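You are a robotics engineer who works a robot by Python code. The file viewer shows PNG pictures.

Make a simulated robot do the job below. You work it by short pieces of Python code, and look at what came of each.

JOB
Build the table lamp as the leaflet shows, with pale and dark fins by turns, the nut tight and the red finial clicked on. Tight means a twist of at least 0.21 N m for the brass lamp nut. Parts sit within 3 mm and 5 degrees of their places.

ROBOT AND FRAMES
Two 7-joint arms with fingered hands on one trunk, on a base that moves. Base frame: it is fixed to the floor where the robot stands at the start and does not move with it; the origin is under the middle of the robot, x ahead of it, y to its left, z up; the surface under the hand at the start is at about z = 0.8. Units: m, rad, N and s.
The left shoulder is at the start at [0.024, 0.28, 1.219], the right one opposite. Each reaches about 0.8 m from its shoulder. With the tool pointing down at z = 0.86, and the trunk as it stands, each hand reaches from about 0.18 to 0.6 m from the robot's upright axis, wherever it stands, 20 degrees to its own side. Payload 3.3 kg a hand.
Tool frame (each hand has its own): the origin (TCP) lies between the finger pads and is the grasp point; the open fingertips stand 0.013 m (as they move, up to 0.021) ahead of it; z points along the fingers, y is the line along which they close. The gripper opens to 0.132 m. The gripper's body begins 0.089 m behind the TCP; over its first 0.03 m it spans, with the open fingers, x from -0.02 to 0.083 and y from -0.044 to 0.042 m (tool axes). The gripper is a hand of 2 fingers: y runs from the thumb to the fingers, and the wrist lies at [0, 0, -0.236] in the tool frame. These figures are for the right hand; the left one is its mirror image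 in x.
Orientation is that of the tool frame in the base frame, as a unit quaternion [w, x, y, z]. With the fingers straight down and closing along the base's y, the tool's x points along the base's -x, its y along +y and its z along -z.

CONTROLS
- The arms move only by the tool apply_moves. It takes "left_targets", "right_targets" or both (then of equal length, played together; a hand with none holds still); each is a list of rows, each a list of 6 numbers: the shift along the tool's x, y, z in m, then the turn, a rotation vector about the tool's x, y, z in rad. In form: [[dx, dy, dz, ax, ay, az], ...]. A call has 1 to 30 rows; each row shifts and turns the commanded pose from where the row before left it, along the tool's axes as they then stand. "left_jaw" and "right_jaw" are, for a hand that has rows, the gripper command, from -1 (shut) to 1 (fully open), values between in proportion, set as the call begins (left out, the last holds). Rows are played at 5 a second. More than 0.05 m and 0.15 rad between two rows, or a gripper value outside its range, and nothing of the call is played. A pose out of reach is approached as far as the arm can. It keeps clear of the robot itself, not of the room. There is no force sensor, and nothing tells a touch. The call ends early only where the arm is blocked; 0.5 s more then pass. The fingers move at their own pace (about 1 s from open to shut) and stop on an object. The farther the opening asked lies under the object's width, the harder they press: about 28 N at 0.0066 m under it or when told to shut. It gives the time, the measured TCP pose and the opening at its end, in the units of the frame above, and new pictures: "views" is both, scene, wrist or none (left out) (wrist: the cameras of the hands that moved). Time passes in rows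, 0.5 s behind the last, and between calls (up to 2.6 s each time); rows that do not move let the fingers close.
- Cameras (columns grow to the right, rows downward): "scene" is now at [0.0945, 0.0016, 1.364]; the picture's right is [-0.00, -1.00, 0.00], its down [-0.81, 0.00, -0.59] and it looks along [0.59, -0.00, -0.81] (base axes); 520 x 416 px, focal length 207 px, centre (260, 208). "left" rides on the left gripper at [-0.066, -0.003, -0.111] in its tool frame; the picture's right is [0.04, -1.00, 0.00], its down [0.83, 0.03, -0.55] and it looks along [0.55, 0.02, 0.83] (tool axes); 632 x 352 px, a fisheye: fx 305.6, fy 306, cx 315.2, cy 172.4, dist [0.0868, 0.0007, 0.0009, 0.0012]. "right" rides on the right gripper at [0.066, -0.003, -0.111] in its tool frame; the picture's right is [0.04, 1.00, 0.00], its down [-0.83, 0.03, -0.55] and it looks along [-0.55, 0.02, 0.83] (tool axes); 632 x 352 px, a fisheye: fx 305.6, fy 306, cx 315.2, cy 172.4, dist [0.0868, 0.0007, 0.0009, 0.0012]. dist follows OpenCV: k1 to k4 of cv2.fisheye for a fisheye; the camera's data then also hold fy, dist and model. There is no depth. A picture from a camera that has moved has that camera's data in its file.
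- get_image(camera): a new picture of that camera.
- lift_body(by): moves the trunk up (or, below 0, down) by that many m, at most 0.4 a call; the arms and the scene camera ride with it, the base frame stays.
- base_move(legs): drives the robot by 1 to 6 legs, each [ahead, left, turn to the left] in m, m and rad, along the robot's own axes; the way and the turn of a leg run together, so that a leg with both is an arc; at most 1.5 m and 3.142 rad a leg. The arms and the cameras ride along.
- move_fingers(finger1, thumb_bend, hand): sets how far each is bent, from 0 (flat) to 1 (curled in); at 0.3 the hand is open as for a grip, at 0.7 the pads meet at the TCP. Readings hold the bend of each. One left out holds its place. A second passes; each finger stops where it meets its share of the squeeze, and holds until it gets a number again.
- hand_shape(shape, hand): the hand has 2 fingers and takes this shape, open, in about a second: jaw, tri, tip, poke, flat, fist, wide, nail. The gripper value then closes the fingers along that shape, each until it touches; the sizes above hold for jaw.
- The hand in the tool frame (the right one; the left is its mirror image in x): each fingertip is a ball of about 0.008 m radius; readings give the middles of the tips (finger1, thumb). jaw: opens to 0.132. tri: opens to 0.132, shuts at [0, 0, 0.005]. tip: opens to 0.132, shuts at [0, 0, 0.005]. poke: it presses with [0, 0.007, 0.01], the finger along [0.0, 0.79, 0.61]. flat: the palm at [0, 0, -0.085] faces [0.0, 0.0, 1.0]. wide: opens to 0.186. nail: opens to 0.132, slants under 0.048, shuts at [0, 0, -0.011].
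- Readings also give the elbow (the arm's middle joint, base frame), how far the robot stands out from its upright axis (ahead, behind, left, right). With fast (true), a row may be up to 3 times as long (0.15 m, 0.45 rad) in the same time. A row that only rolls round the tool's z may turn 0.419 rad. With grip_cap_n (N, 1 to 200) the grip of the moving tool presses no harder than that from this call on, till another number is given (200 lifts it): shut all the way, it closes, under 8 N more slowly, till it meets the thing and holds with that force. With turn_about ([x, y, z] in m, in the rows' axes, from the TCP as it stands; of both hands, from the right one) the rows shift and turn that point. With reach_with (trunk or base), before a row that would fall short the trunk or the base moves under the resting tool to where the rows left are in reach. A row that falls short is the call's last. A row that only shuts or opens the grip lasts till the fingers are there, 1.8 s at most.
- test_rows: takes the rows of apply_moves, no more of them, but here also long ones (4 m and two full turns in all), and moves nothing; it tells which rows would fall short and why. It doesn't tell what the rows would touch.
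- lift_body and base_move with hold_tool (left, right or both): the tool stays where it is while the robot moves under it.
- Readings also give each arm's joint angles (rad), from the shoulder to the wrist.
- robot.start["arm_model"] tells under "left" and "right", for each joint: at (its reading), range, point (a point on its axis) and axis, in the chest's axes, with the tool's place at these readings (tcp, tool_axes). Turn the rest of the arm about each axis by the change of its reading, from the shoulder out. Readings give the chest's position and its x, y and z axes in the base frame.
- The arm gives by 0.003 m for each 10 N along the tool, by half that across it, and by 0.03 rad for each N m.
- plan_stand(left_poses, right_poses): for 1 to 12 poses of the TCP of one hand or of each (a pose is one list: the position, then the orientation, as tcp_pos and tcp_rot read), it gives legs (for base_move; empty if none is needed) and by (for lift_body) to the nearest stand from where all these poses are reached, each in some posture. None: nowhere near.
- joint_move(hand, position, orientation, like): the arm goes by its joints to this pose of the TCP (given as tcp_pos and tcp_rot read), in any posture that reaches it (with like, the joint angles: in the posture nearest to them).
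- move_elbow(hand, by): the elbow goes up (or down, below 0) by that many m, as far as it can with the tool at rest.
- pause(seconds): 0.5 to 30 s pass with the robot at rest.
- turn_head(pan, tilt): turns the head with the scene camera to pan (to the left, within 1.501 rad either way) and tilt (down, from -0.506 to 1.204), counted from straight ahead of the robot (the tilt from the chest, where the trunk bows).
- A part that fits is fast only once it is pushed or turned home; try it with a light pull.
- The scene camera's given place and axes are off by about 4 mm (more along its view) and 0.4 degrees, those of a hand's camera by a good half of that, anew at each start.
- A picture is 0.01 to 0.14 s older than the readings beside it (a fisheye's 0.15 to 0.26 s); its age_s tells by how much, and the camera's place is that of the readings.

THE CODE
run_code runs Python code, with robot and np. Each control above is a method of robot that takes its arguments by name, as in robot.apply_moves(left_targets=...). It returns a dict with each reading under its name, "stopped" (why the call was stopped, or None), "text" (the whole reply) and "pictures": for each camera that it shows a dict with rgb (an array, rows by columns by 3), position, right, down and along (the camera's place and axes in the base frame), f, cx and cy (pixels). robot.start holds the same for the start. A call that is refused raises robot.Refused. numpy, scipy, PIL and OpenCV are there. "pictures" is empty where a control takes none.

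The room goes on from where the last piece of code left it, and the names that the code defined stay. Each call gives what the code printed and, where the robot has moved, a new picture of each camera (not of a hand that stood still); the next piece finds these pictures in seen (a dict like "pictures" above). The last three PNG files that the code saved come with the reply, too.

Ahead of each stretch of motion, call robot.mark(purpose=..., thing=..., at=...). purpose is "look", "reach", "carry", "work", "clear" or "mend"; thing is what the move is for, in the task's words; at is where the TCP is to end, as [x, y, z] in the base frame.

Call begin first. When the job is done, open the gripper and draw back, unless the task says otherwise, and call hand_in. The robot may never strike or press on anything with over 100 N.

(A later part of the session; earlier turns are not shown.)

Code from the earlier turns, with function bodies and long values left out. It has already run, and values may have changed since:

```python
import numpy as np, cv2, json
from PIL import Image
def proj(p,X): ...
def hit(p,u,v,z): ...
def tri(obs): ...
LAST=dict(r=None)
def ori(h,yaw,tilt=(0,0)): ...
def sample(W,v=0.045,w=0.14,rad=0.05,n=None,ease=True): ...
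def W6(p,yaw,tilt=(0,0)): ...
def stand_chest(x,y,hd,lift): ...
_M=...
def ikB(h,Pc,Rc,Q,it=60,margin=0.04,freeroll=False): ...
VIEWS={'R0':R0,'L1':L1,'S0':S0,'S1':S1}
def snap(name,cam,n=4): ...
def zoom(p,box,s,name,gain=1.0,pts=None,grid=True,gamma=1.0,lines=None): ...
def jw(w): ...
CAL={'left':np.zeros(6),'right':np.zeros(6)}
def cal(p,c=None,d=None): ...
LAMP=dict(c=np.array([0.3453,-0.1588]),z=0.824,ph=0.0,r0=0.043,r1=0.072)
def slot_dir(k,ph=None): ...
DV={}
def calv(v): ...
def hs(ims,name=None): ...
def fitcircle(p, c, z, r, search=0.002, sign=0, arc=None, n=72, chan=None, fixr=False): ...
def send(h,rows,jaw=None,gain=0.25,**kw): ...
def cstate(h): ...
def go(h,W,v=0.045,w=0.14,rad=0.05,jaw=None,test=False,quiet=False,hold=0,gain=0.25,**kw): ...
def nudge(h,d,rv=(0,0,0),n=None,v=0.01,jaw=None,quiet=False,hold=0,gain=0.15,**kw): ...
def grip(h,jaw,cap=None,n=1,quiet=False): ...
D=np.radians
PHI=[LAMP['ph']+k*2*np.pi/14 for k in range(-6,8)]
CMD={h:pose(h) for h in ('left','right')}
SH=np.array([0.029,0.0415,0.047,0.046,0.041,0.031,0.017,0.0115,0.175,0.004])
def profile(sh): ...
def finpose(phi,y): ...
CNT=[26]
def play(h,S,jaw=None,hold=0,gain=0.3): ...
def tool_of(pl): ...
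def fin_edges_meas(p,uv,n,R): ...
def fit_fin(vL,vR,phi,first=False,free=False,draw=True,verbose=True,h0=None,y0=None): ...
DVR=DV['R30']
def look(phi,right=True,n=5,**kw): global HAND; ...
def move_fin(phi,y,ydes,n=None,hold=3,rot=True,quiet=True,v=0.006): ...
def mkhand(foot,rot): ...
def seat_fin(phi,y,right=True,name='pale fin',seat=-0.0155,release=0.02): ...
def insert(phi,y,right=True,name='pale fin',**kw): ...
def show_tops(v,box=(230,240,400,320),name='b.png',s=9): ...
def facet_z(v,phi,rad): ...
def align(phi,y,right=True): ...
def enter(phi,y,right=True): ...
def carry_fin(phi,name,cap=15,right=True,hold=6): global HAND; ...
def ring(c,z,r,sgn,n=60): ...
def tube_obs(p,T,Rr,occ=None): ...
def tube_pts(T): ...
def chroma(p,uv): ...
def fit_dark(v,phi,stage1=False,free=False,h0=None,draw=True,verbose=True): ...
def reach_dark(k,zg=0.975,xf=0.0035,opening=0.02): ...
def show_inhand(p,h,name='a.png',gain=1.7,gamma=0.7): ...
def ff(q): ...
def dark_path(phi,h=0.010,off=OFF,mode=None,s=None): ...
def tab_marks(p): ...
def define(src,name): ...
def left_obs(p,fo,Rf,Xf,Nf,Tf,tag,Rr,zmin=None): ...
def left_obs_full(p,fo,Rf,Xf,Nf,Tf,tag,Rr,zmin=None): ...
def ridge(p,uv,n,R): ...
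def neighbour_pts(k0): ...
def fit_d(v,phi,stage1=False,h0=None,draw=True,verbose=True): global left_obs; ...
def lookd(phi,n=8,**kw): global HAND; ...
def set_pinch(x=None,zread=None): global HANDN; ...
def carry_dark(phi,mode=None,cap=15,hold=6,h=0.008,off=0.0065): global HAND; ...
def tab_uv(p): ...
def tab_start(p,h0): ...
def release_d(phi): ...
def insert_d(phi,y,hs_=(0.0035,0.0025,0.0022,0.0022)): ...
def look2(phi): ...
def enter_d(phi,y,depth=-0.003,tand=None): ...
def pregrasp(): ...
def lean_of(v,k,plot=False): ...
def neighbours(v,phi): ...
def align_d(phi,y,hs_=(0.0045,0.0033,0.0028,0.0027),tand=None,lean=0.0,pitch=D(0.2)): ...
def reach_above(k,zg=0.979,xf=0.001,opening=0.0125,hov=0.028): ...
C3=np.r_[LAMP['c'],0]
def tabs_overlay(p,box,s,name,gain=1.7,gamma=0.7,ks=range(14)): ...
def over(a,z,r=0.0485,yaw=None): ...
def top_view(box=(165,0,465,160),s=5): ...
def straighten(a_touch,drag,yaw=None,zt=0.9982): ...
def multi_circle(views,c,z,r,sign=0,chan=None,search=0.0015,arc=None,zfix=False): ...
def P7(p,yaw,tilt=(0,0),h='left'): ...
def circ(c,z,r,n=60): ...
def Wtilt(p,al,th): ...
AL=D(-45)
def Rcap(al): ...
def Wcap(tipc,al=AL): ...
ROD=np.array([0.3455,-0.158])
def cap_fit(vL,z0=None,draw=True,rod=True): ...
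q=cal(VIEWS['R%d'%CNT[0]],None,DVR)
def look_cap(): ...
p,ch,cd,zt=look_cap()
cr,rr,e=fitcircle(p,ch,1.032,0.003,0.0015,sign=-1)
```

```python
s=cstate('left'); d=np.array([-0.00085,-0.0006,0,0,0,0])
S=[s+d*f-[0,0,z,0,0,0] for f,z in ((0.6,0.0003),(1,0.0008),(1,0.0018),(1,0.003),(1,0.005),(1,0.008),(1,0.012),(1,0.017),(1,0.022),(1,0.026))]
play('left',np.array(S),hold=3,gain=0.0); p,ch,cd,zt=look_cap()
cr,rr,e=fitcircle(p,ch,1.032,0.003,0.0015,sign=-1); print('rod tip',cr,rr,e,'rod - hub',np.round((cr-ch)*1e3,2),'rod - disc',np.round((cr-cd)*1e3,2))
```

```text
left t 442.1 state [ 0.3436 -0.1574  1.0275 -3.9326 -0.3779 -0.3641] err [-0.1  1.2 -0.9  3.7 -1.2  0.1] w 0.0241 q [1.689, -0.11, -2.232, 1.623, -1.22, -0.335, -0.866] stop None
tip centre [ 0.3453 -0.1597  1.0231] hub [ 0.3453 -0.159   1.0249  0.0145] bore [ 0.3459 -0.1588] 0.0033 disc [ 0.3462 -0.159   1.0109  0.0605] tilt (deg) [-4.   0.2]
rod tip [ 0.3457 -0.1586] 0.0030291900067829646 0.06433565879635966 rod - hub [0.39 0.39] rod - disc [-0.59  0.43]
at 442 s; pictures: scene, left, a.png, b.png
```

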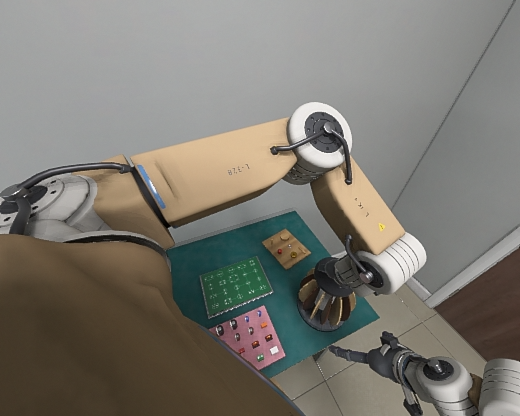

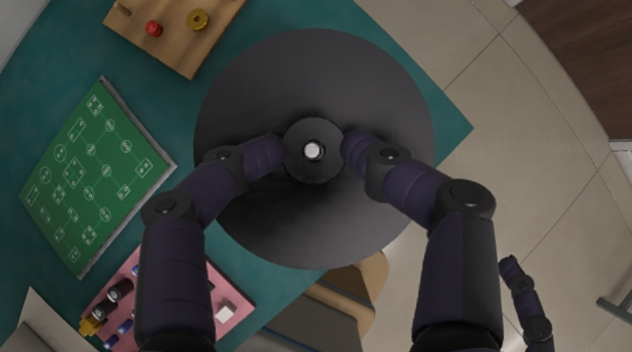

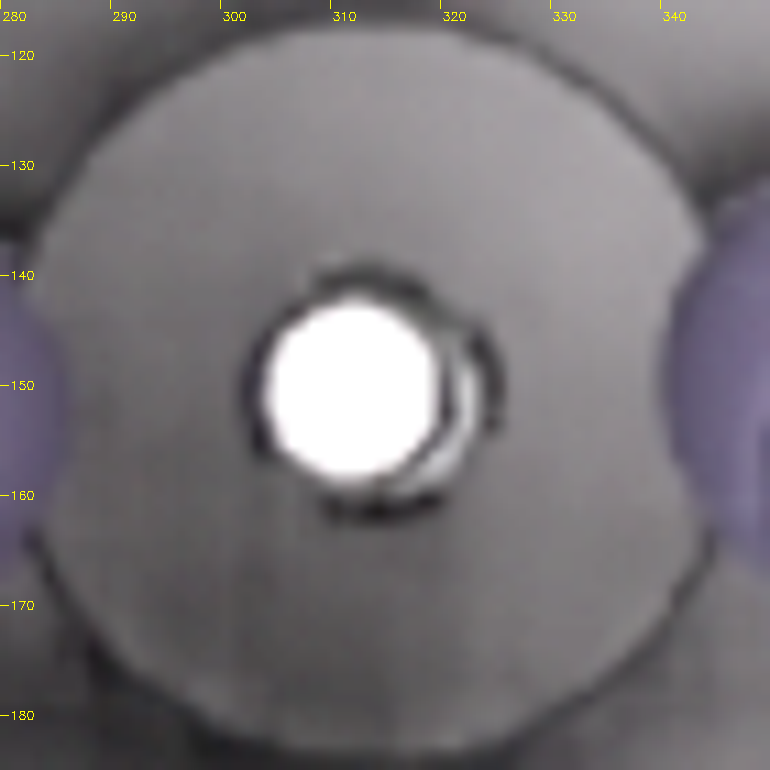

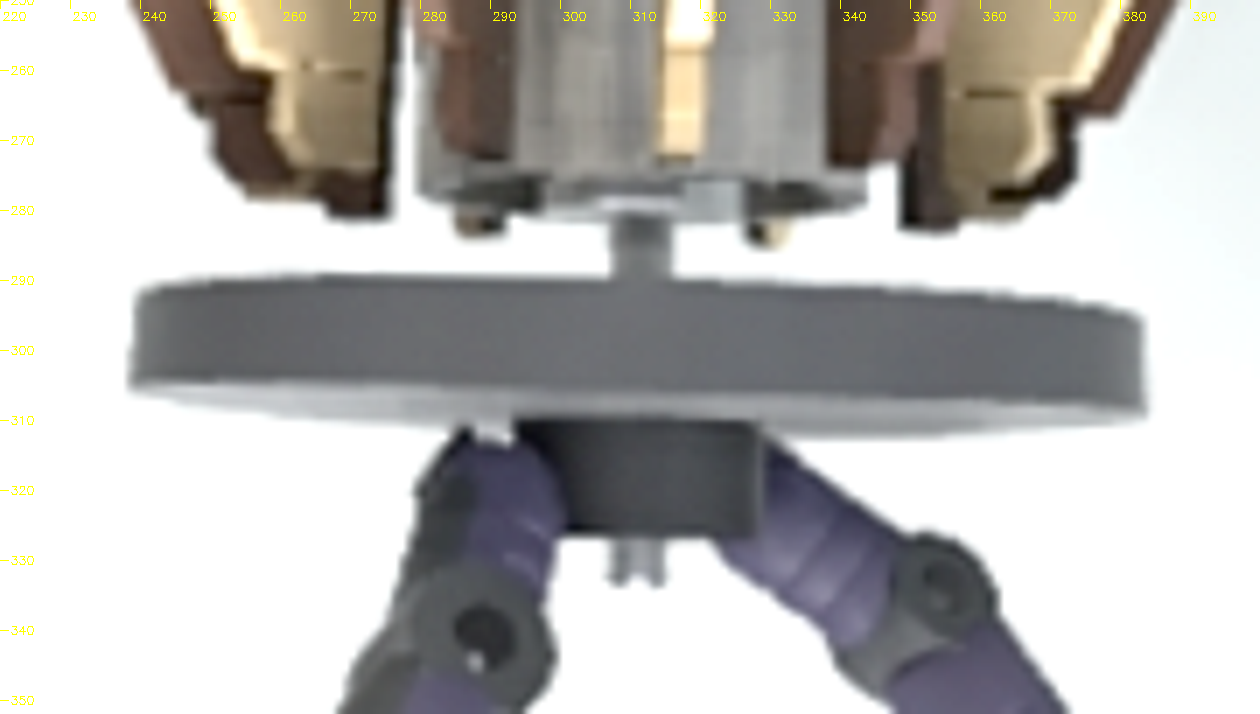

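```python
s=cstate('left'); d=np.array([0.0002,0.0003,0,0,0,0])
S=[s+d-[0,0,z,0,0,0] for z in (0.002,0.005,0.008,0.011,0.0135,0.0155,0.0172,0.0185)]
play('left',np.array(S),hold=2,gain=0.0); pr=snap('Ra','right',8); zoom(pr,(220,230,400,340),7,'b.png',1.5,gamma=0.7);
```

```text
left t 444.2 state [ 0.3438 -0.157   1.0097 -3.9326 -0.3779 -0.3641] err [-0.1  1.3 -0.2  3.7 -1.2  0.1] w 0.0239 q [1.642, -0.122, -2.258, 1.576, -1.194, -0.36, -0.885] stop None
at 444 s; pictures: scene, left, b.png
```

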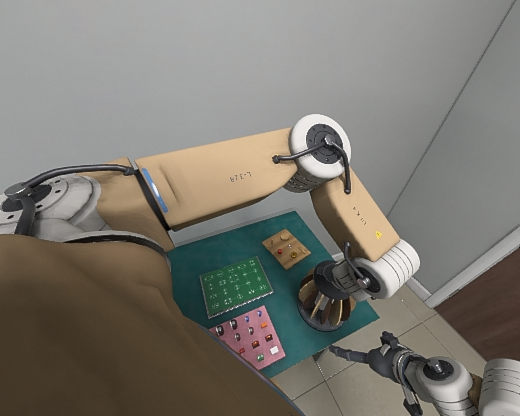

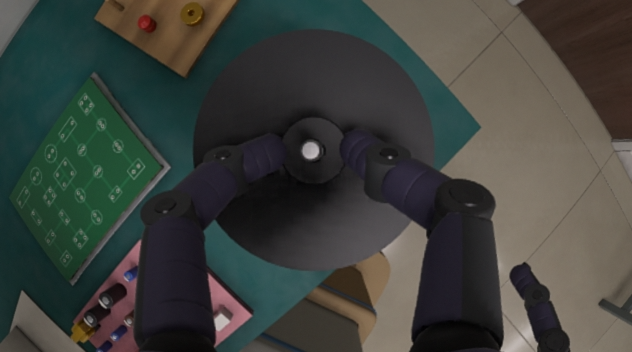

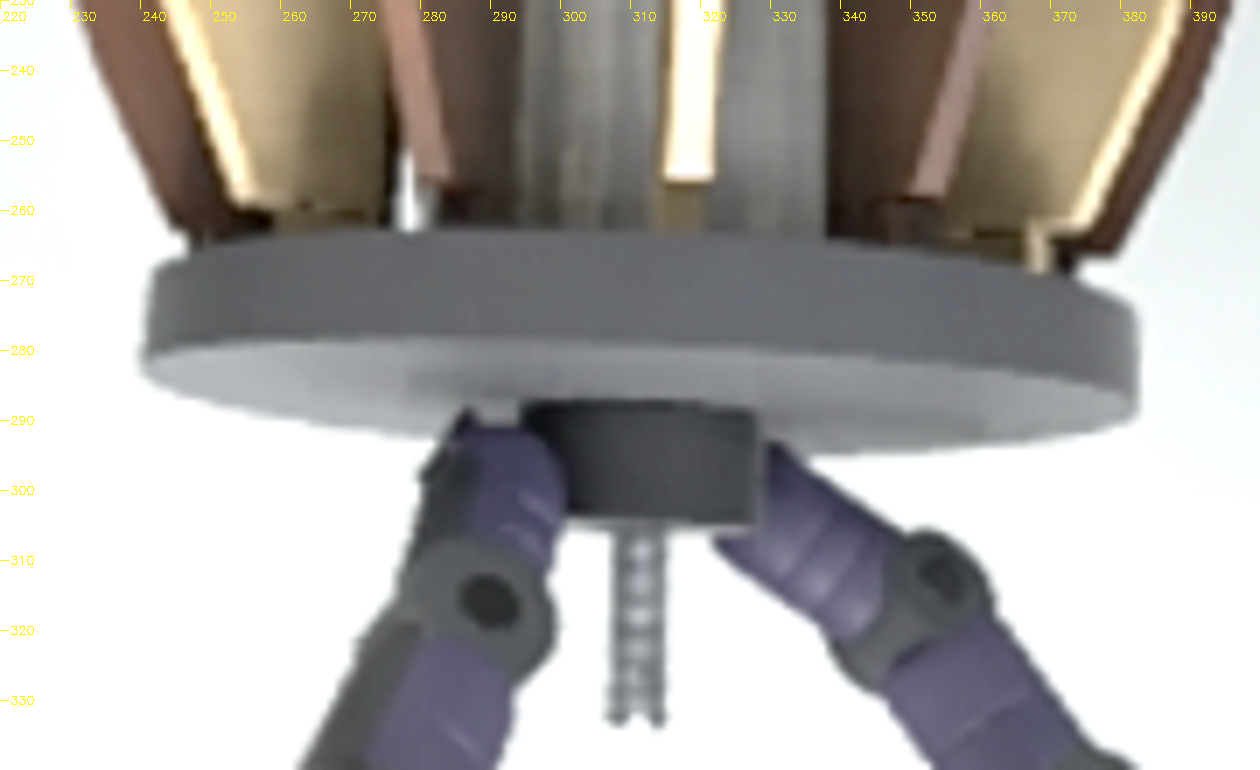

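```python
s=cstate('left'); S=[s-[0,0,z,0,0,0] for z in (0.0012,0.0024,0.0035,0.0045)]
play('left',np.array(S),hold=2,gain=0.0); pr=snap('Rb','right',8); zoom(pr,(220,230,400,340),7,'b.png',1.5,gamma=0.7);
```

```text
left t 445.5 state [ 0.3446 -0.1565  1.0064 -3.9326 -0.3816 -0.3625] err [ 0.7  1.8  1.   0.1  0.3 -0.8] w 0.0239 q [1.604, -0.11, -2.234, 1.55, -1.211, -0.393, -0.911] stop None
at 446 s; pictures: scene, left, b.png
```

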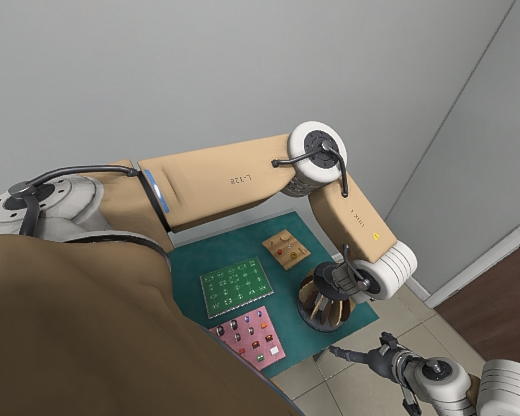

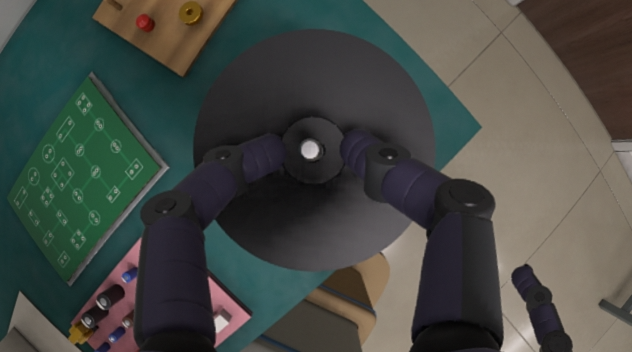

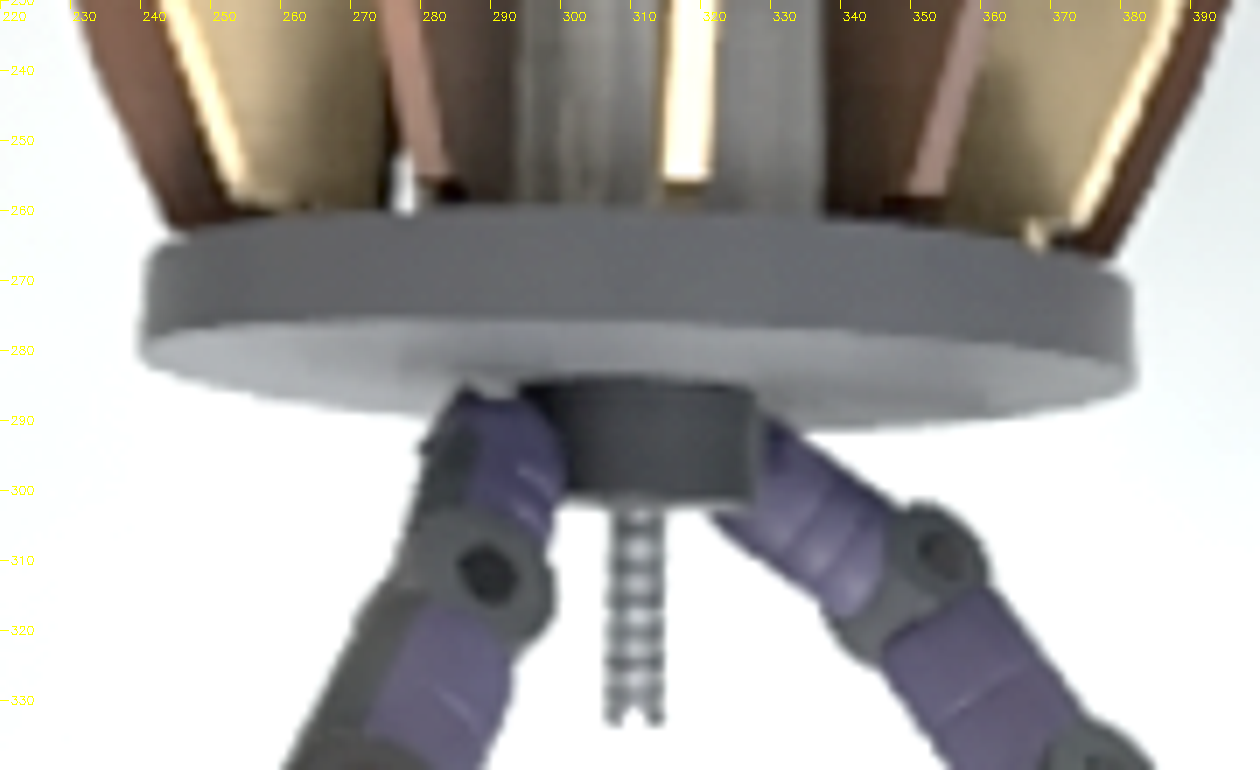

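```python
ph1=PHI[7]; er=slot_dir(0,ph1); et=np.array([-er[1],er[0],0]); TS=-0.68
def side(r,z,lat=0.0,a=ph1): return Wtilt(C3+slot_dir(0,a)*r+slot_dir(0,a+np.pi/2)*lat+[0,0,z],a,TS)
s=cstate('left'); up=s+[0,0,0.058,0,0,0]; hov=side(0.103,0.958,0.003); m=0.5*(up+hov); m[:3]=C3+er*0.085+[0,0,1.055]; g=side(0.079,0.932,0.003)
print(np.round([s,m,hov,g],3))
if go('left',[up,m,hov,g],rad=[0.012,0.04,0.001],test=True):
    robot.mark(purpose="clear", thing="cap", at=[float(x) for x in up[:3]])
    send('left',[np.r_[CMD['left'][1].T@[0,0,0.0015],0,0,0],np.zeros(6)],jw(0.042),0.0)
    S=sample([cstate('left'),up,m,hov],rad=[0.012,0.04]); n0=int(np.argmax(np.linalg.norm(S[:,:2]-ROD,axis=1)>0.04))+1
    play('left',S[:n0],gain=0)
    robot.mark(purpose="reach", thing="leaning dark fin", at=[float(x) for x in g[:3]])
    play('left',S[n0:],jaw=jw(0.016),hold=3)
    CNT[0]+=1; p=cal(snap('L%d'%CNT[0],'left',8)); pr=snap('R%d'%CNT[0],'right',8)
    def fins_overlay(p,box,s,name,gain=1.7,gamma=0.7,ks=range(14)):
        L=[]; Pf=profile(SH)[1:9]
        for k in ks:
            o,Rf=finpose(LAMP['ph']+k*2*np.pi/14,np.array([0.0007,0,-0.0135,0,D(-0.7),0])); L.append(proj(p,o+np.c_[Pf[:,0],np.zeros(len(Pf)),Pf[:,1]]@Rf.T))
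        return zoom(p,box,s,name,gain,gamma=gamma,lines=L)
    fins_overlay(p,(165,0,465,352),3.2,'a.png',ks=(12,13,0,1,2,3,4)); fins_overlay(cal(pr,None,DVR),(210,40,420,345),3.6,'b.png',1.3,0.8,ks=range(3,10))
```

```text
[[ 0.344 -0.158  1.005 -3.932 -0.381 -0.363]
 [ 0.415 -0.109  1.055 -3.235 -0.384  0.098]
 [ 0.428 -0.097  0.958 -2.537 -0.386  0.56 ]
 [ 0.408 -0.11   0.932 -2.537 -0.386  0.56 ]]
16 rows every row is in reach
left t 448.1 state [ 0.3811 -0.1337  1.0586 -3.5736 -0.3846 -0.1279] err [ 0.8 -0.4 -0.5 -2.1 -0.3  1.3] w 0.0425 q [1.731, 0.349, -2.08, 1.944, -1.11, -0.428, -0.714] stop None
left t 451.5 state [ 0.4268 -0.0965  0.9576 -2.5363 -0.3873  0.5563] err [-1.4  0.2 -0.4 -0.3 -2.8  1.6] w 0.016 q [1.199, 0.932, -1.932, 1.566, -0.36, 0.194, -0.641] stop None
at 451 s; pictures: scene, left, a.png, b.png
```

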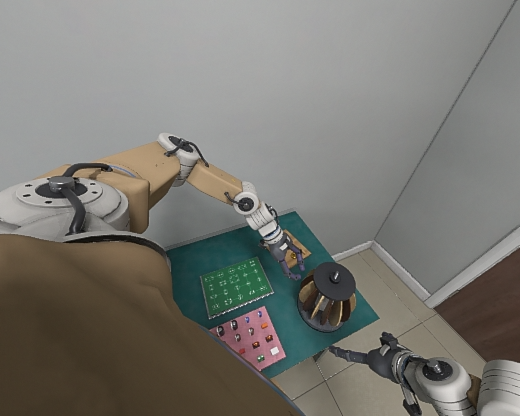

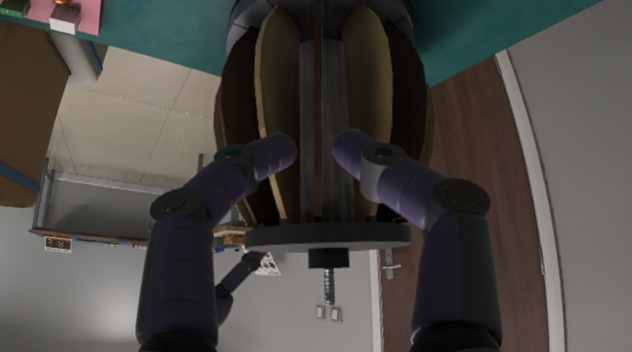

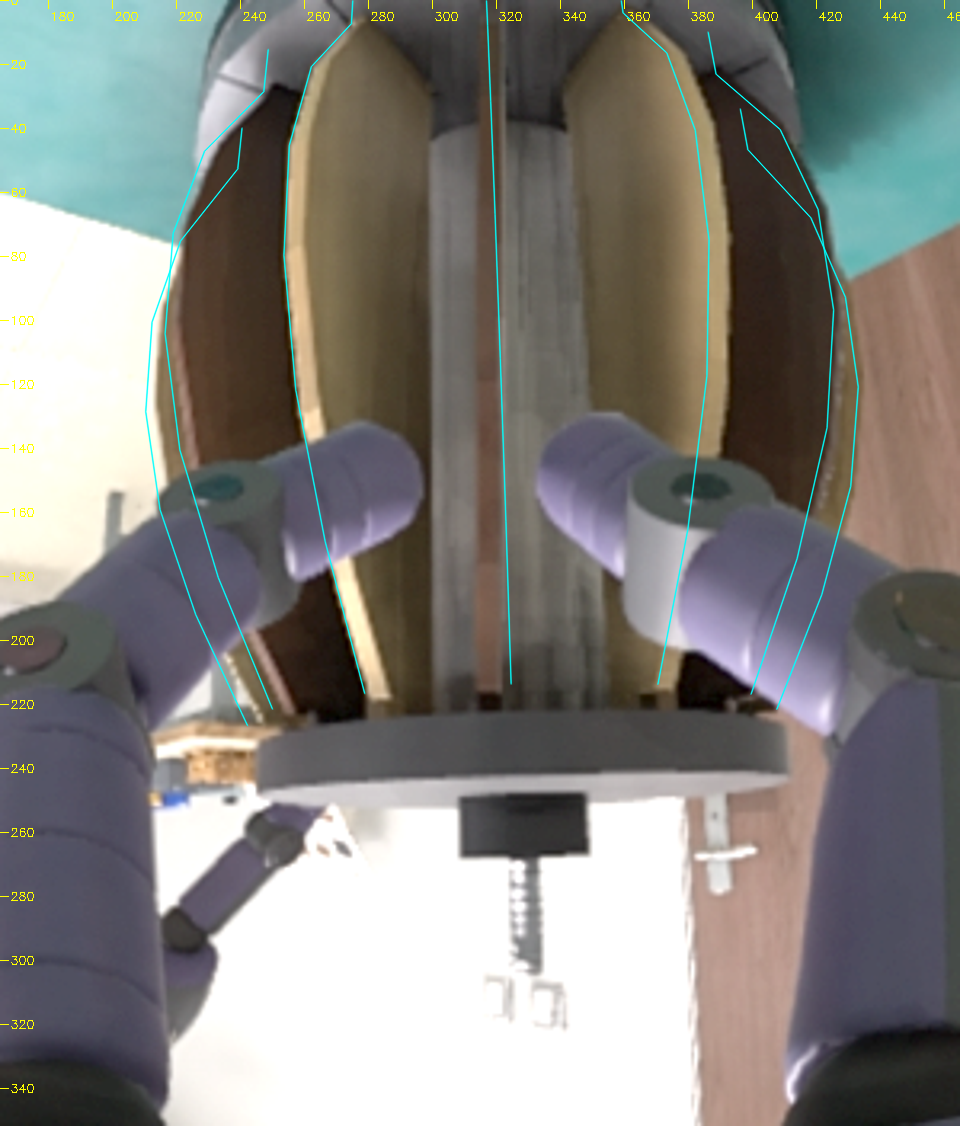

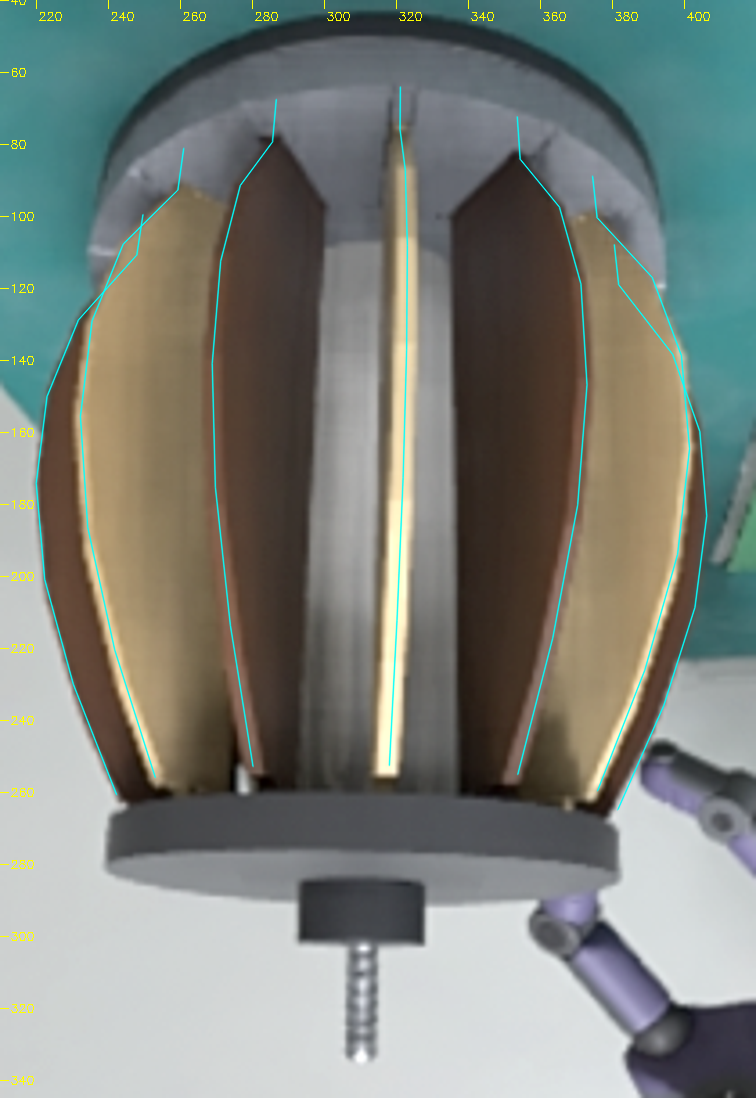

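```python
g=side(0.079,0.932,0.001); s=cstate('left')
play('left',np.array([s+(g-s)*f for f in (0.25,0.6,0.87,1.0)]),gain=0.1)
robot.mark(purpose="work", thing="leaning dark fin", at=[float(x) for x in side(0.079,0.932,-0.003)[:3]])
grip('left',-1,8)
pa=cal(snap('La','left',5))
nudge('left',-et*0.0041,n=4,hold=3,gain=0)
pb=cal(snap('Lb','left',8)); hs([zoom(q,(240,20,400,340),3,None,1.8,gamma=0.7) for q in (pa,pb)],'a.png')
```

```text
left t 452.7 state [ 0.4097 -0.1104  0.9305 -2.5363 -0.3859  0.5588] err [ 0.1  1.6 -1.5  0.9 -0.4  0.7] w 0.016 q [1.131, 0.824, -1.922, 1.45, -0.319, 0.197, -0.641] stop None
left t 453.8 state [ 0.4094 -0.1104  0.9307 -2.5363 -0.3859  0.5588] err [-0.2  1.5 -1.2  0.8 -0.4  0.7] w 0.0013 q [1.133, 0.824, -1.922, 1.452, -0.321, 0.194, -0.639] stop None
left t 455.3 state [ 0.4105 -0.1152  0.9298 -2.5363 -0.3859  0.5588] err [-1.4  0.  -2.1  0.8 -0.4  0.7] w 0.0012 q [1.134, 0.813, -1.92, 1.424, -0.325, 0.213, -0.641] stop None
at 455 s; pictures: scene, left, a.png
```

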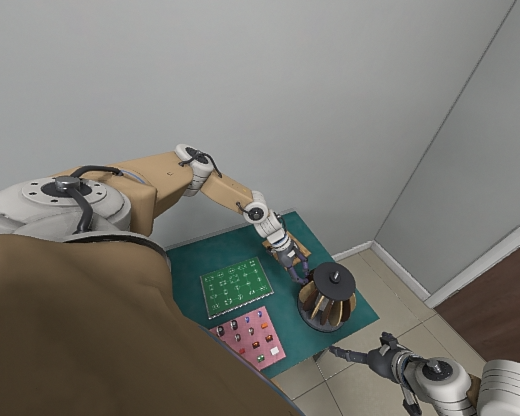

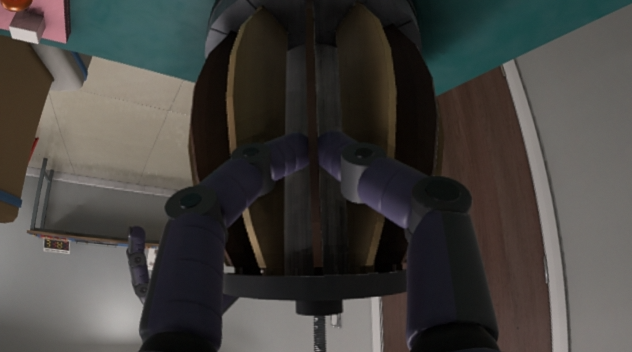

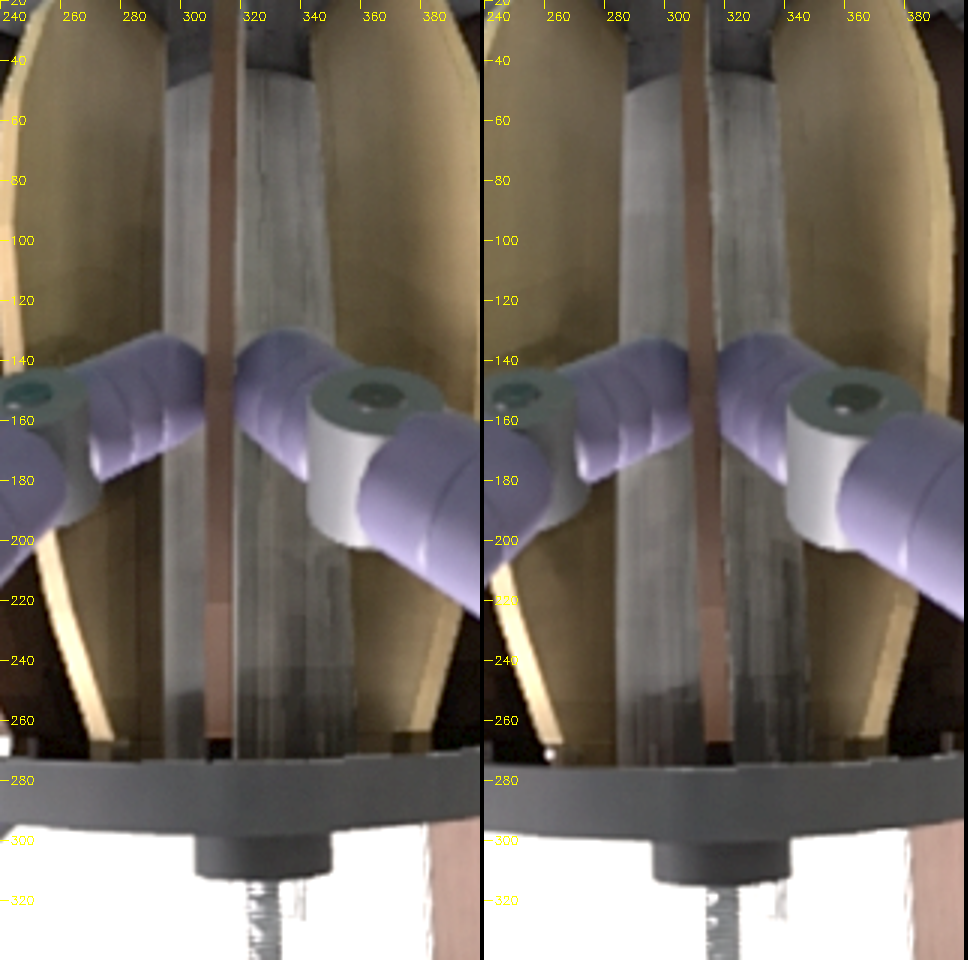

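```python
robot.mark(purpose="clear", thing="dark fin", at=[float(x) for x in side(0.13,0.99)[:3]])
grip('left',jw(0.014),200,n=2)
pb=cal(snap('Lb','left',8)); zoom(pb,(240,20,400,340),3,'a.png',1.8,gamma=0.7)
print(np.round(_M['left']['rg'],2)); print(np.round(_M['right']['rg'],2))
q0=np.array(LAST['r']['left_joint angles'])
def track(h,Ws,ch,q):
    c,C=ch; out=[]
    for w in Ws:
        Q,e,pts=ikB(h,(C.T@(w[:3]-c))[None],(C.T@ori(h,w[3],w[4:]))[None],q[None],25,0.03); q=Q[0]; out.append((e[0],q.copy(),c+C@pts[0,3]))
    return out
path=[cstate('left'),side(0.13,0.99),W6([0.61,-0.19,0.9],D(-110),(0,0)),W6([0.61,-0.19,0.80],D(-110),(0,0)),W6([0.55,-0.18,1.06],D(-104),(0,0)),W6([*ROD,1.06],D(-104),(0,0)),W6([*ROD,1.0],D(-104),(0,0))]
for y_,lf in ((0.227,0.0),(0.19,0.03),(0.16,0.06),(0.16,0.10),(0.13,0.10),(0.10,0.13)):
    ch=stand_chest(0.086,y_,-1.297,lf); q=q0.copy(); res=[]
    for a,b in zip(path,path[1:]):
        o=track('left',[a+(b-a)*f for f in np.linspace(0.1,1,10)],ch,q); q=o[-1][1]; res.append((round(max(x[0] for x in o)*1e3,1),np.round(q,1).tolist()))
    print(y_,lf,[r[0] for r in res],res[2][1],res[4][1],res[5][1])
```

```text
left t 456.5 state [ 0.4103 -0.1151  0.9294 -2.5363 -0.3859  0.5588] err [-1.6  0.1 -2.5  0.8 -0.4  0.7] w 0.0152 q [1.133, 0.812, -1.92, 1.424, -0.325, 0.213, -0.641] stop None
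[[-1.15  2.97]
 [-0.4   2.57]
 [-2.57  2.57]
 [ 0.03  2.51]
 [-1.47  1.47]
 [-2.01  2.01]
 [-3.    3.  ]]
[[-1.15  2.97]
 [-0.4   2.57]
 [-2.57  2.57]
 [ 0.03  2.51]
 [-1.47  1.47]
 [-2.01  2.01]
 [-3.    3.  ]]
0.227 0.0 [np.float64(0.0), np.float64(13.5), np.float64(26.3), np.float64(17.5), np.float64(0.0), np.float64(0.0)] [1.4, 0.2, -2.5, 0.2, -0.9, 0.9, -0.1] [2.1, 0.1, -2.0, 1.3, -1.4, 0.6, 0.6] [2.0, 0.1, -2.0, 1.4, -1.3, 0.5, 0.7]
0.19 0.03 [np.float64(0.0), np.float64(0.0), np.float64(0.0), np.float64(0.0), np.float64(0.0), np.float64(0.0)] [1.4, 0.2, -2.5, 0.3, -0.8, 0.8, -0.1] [2.1, 0.3, -1.8, 1.6, -1.4, 0.5, 0.8] [1.9, 0.3, -1.9, 1.6, -1.3, 0.3, 0.8]
0.16 0.06 [np.float64(0.0), np.float64(0.0), np.float64(0.0), np.float64(0.0), np.float64(0.0), np.float64(0.0)] [1.3, 0.4, -2.2, 0.5, -1.0, 0.5, -0.3] [2.0, 0.3, -1.8, 1.8, -1.4, 0.3, 0.9] [1.9, 0.3, -1.8, 1.8, -1.3, 0.2, 0.9]
0.16 0.1 [np.float64(0.0), np.float64(0.0), np.float64(0.7), np.float64(0.0), np.float64(0.0), np.float64(0.0)] [1.2, 0.3, -2.5, 0.3, -0.6, 0.7, -0.0] [1.8, 0.3, -1.7, 1.8, -1.4, 0.2, 0.9] [1.7, 0.3, -1.8, 1.7, -1.3, 0.1, 0.9]
0.13 0.1 [np.float64(0.0), np.float64(0.0), np.float64(0.0), np.float64(0.0), np.float64(0.0), np.float64(0.0)] [1.2, 0.5, -2.1, 0.6, -0.9, 0.3, -0.3] [1.9, 0.4, -1.7, 2.0, -1.4, 0.2, 1.0] [1.7, 0.4, -1.8, 1.9, -1.3, 0.1, 1.0]
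0.1 0.13 [np.float64(0.0), np.float64(0.0), np.float64(0.0), np.float64(0.0), np.float64(0.0), np.float64(0.0)] [1.2, 0.5, -2.0, 0.7, -0.8, 0.2, -0.3] [1.8, 0.4, -1.7, 2.1, -1.4, 0.1, 1.1] [1.6, 0.4, -1.8, 2.0, -1.4, -0.1, 1.1]
at 457 s; pictures: scene, left, a.png
```

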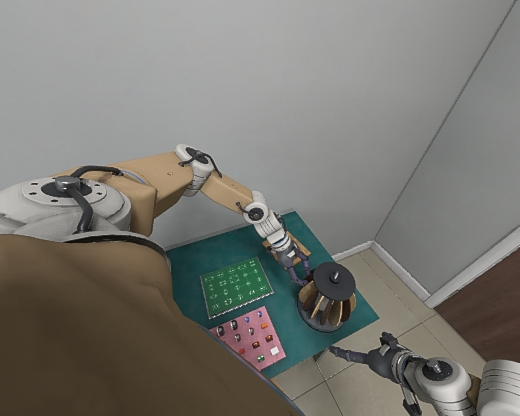

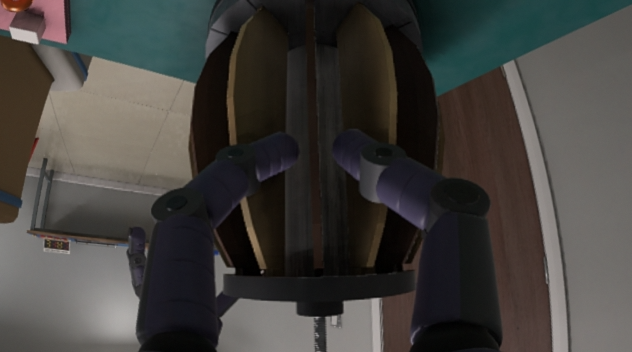

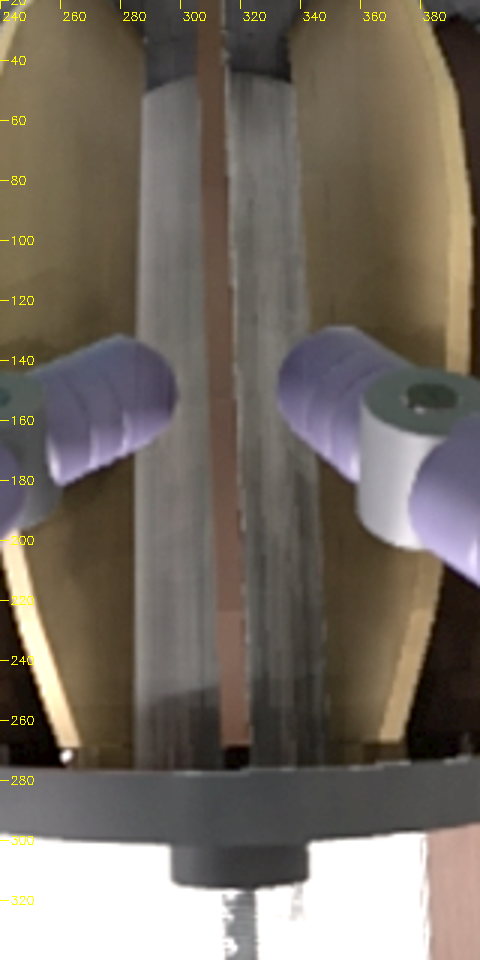

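```python
ims=[zoom(calv(v) if v in DV else cal(VIEWS[v]),(0,0,632,352),1.25,None,1.6,gamma=0.75) for v in ('L93','L134','L110','L136')]
Image.fromarray(np.vstack([np.hstack(ims[:2]),np.hstack(ims[2:])])).save('a.png')
p=calv('L93'); print([np.round(hit(p,u,v,0.80),3) for u,v in ((207,35),(380,70),(500,104),(625,150))])
print({k:v for k,v in robot.start.items() if k in ('stands out','chest position','trunk travel left (down, up)')})
for k in ('S0','S1','S2','R2','L2','L3','L7','R7'): print(k,np.round(VIEWS[k]['position'],3))
```

```text
[array([ 0.224, -0.313,  0.8  ]), array([ 0.241, -0.12 ,  0.8  ]), array([0.251, 0.024, 0.8  ]), array([0.266, 0.248, 0.8  ])]
{'trunk travel left (down, up)': [-0.5, 0.261], 'stands out': [0.384, 0.28, 0.571, 0.335], 'chest position': [0.0077, 0.0016, 1.2184]}
S0 [0.094 0.002 1.364]
S1 [0.076 0.065 1.379]
S2 [0.157 0.109 1.479]
R2 [ 0.103 -0.12   1.354]
L2 [0.615 0.115 1.232]
L3 [0.547 0.006 1.281]
L7 [ 0.36  -0.092  1.293]
R7 [ 0.105 -0.12   1.355]
at 457 s; pictures: a.png
```

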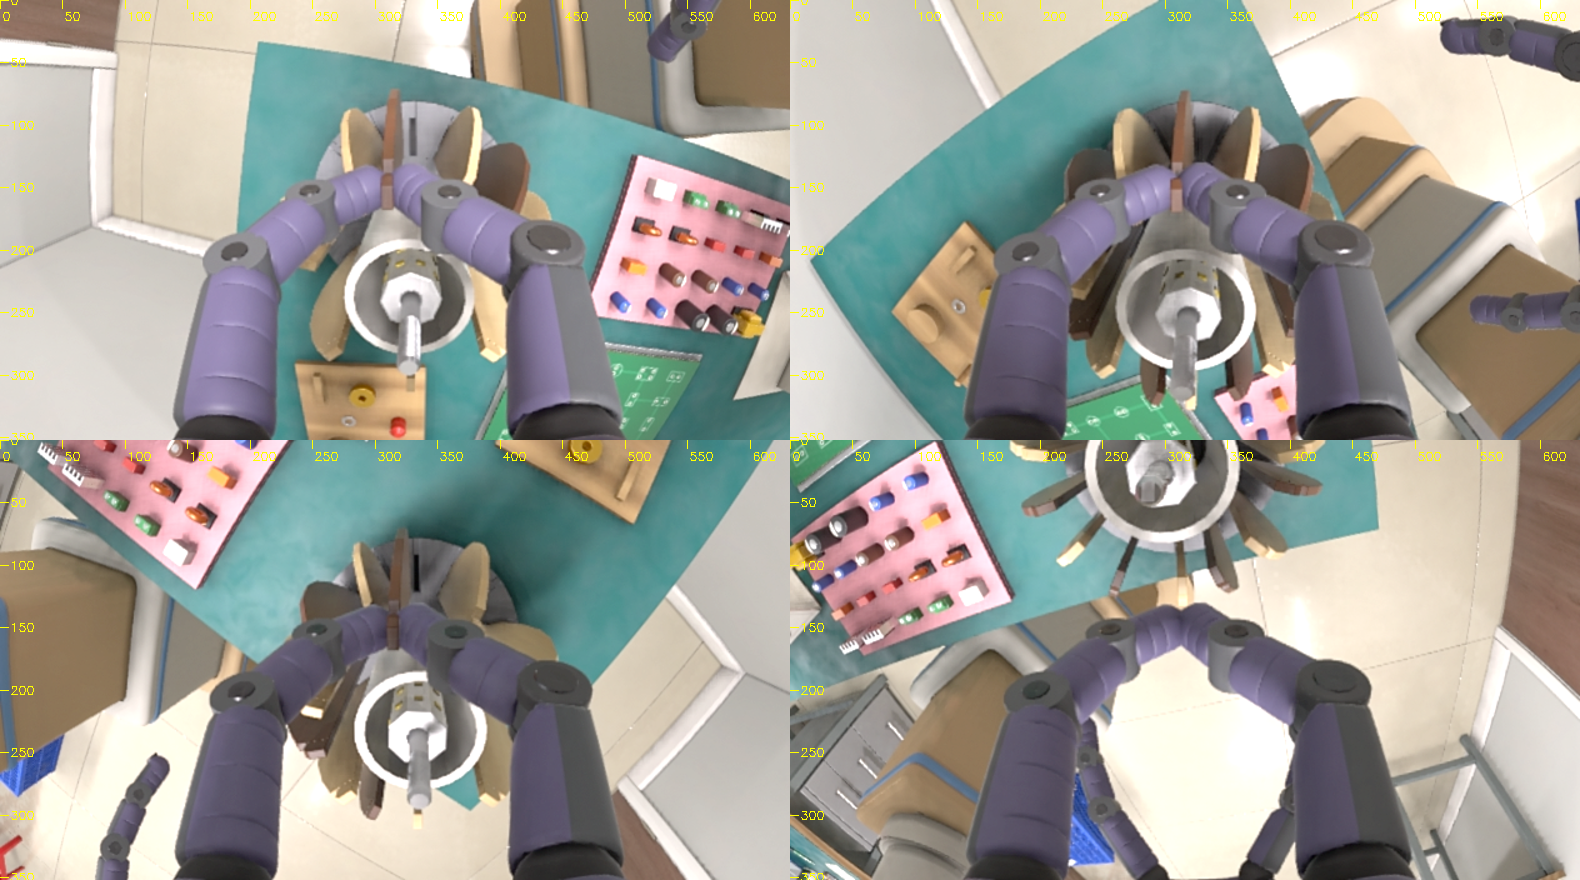

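```python
A_,B_,C_=calv('L93'),calv('L134'),calv('L110')
hs([zoom(A_,(500,40,632,140),4,None,1.6,gamma=0.75),zoom(B_,(470,200,602,300),4,None,1.6,gamma=0.75),zoom(C_,(10,50,142,150),4,None,1.6,gamma=0.75)],'a.png')
print(tri([(A_,553,85),(B_,502,270),(C_,108,102)]))
```

```text
(array([0.1917, 0.1907, 0.6881]), [array([ 5.3, -0.1]), array([-4. , -1.5]), array([0.8, 2.3])])
at 457 s; pictures: a.png
```

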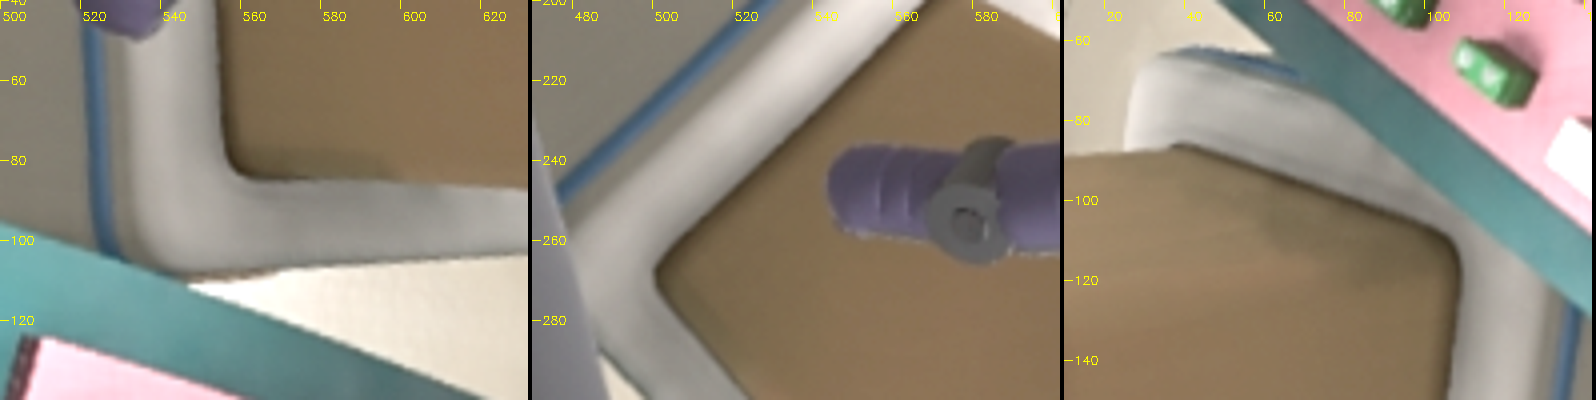

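```python
import inspect
print(LAST['r']['text'])
print(CAL, DVR, list(VIEWS.keys())[-30:])
for cam in ['scene','left','right']:
    p=robot.get_image(camera=cam)['pictures'][cam]
    Image.fromarray(p['rgb']).resize((p['rgb'].shape[1]*2,p['rgb'].shape[0]*2),Image.BICUBIC).save(cam+'.png')
```

```text
time_s: 456.5
left_tcp_pos: [0.4103, -0.1151, 0.9294]
left_tcp_rot: [-0.318, -0.281, 0.9, -0.099]
left_gripper_width: 0.0152
left_shape: jaw
left_bend: [0.66, 0.66]
left_fingertips: [[-0.0001, 0.0158, 0.0045], [-0.0004, -0.0146, 0.0047]]
left_joint angles: [1.133, 0.812, -1.92, 1.424, -0.325, 0.213, -0.641]
left_elbow: [0.6003, 0.1482, 1.3047]
right_tcp_pos: [0.1926, -0.122, 0.9565]
right_tcp_rot: [0.255, 0.12, 0.959, -0.031]
right_gripper_width: 0.1319
right_shape: jaw
right_bend: [0.3, 0.3]
right_fingertips: [[0.0004, 0.0739, 0.0052], [0.0, -0.0747, 0.0042]]
right_joint angles: [1.405, 0.105, -2.197, 1.646, -0.429, -0.415, 0.311]
right_elbow: [-0.1066, -0.1435, 1.3448]
left joints allow a turn about the tool's z of: [2.618, -4.538]
trunk travel left (down, up): [-0.688, 0.073]
robot x, y, heading: [0.0858, 0.2265, -1.297]
stands out: [0.468, 0.311, 0.546, 0.35]
chest position: [0.0896, 0.2239, 1.4093]
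chest axes: [[0.2651, -0.9642, -0.0045], [0.9642, 0.2651, -0.0014], [0.0025, -0.004, 1.0]]
head pan, tilt: [0.848, 0.752]
{'left': array([ 0.0006,  0.0008, -0.0011, -0.0007, -0.0038, -0.0017]), 'right': array([ 0.0019,  0.0007,  0.0025,  0.0015, -0.0023, -0.0004])} [-0.002   0.0005  0.0003 -0.0001  0.0052  0.0036] ['R128', 'L129', 'L130', 'L131', 'L132', 'L133', 'L134', 'L135', 'R135', 'L136', 'R136', 'L137', 'L138', 'L139', 'L140', 'L141', 'L142', 'L143', 'Lc0', 'Lc1', 'L144', 'R144', 'L145', 'R145', 'L146', 'R146', 'L147', 'R147', 'L148', 'R148']
at 457 s; pictures: scene.png, left.png, right.png
```

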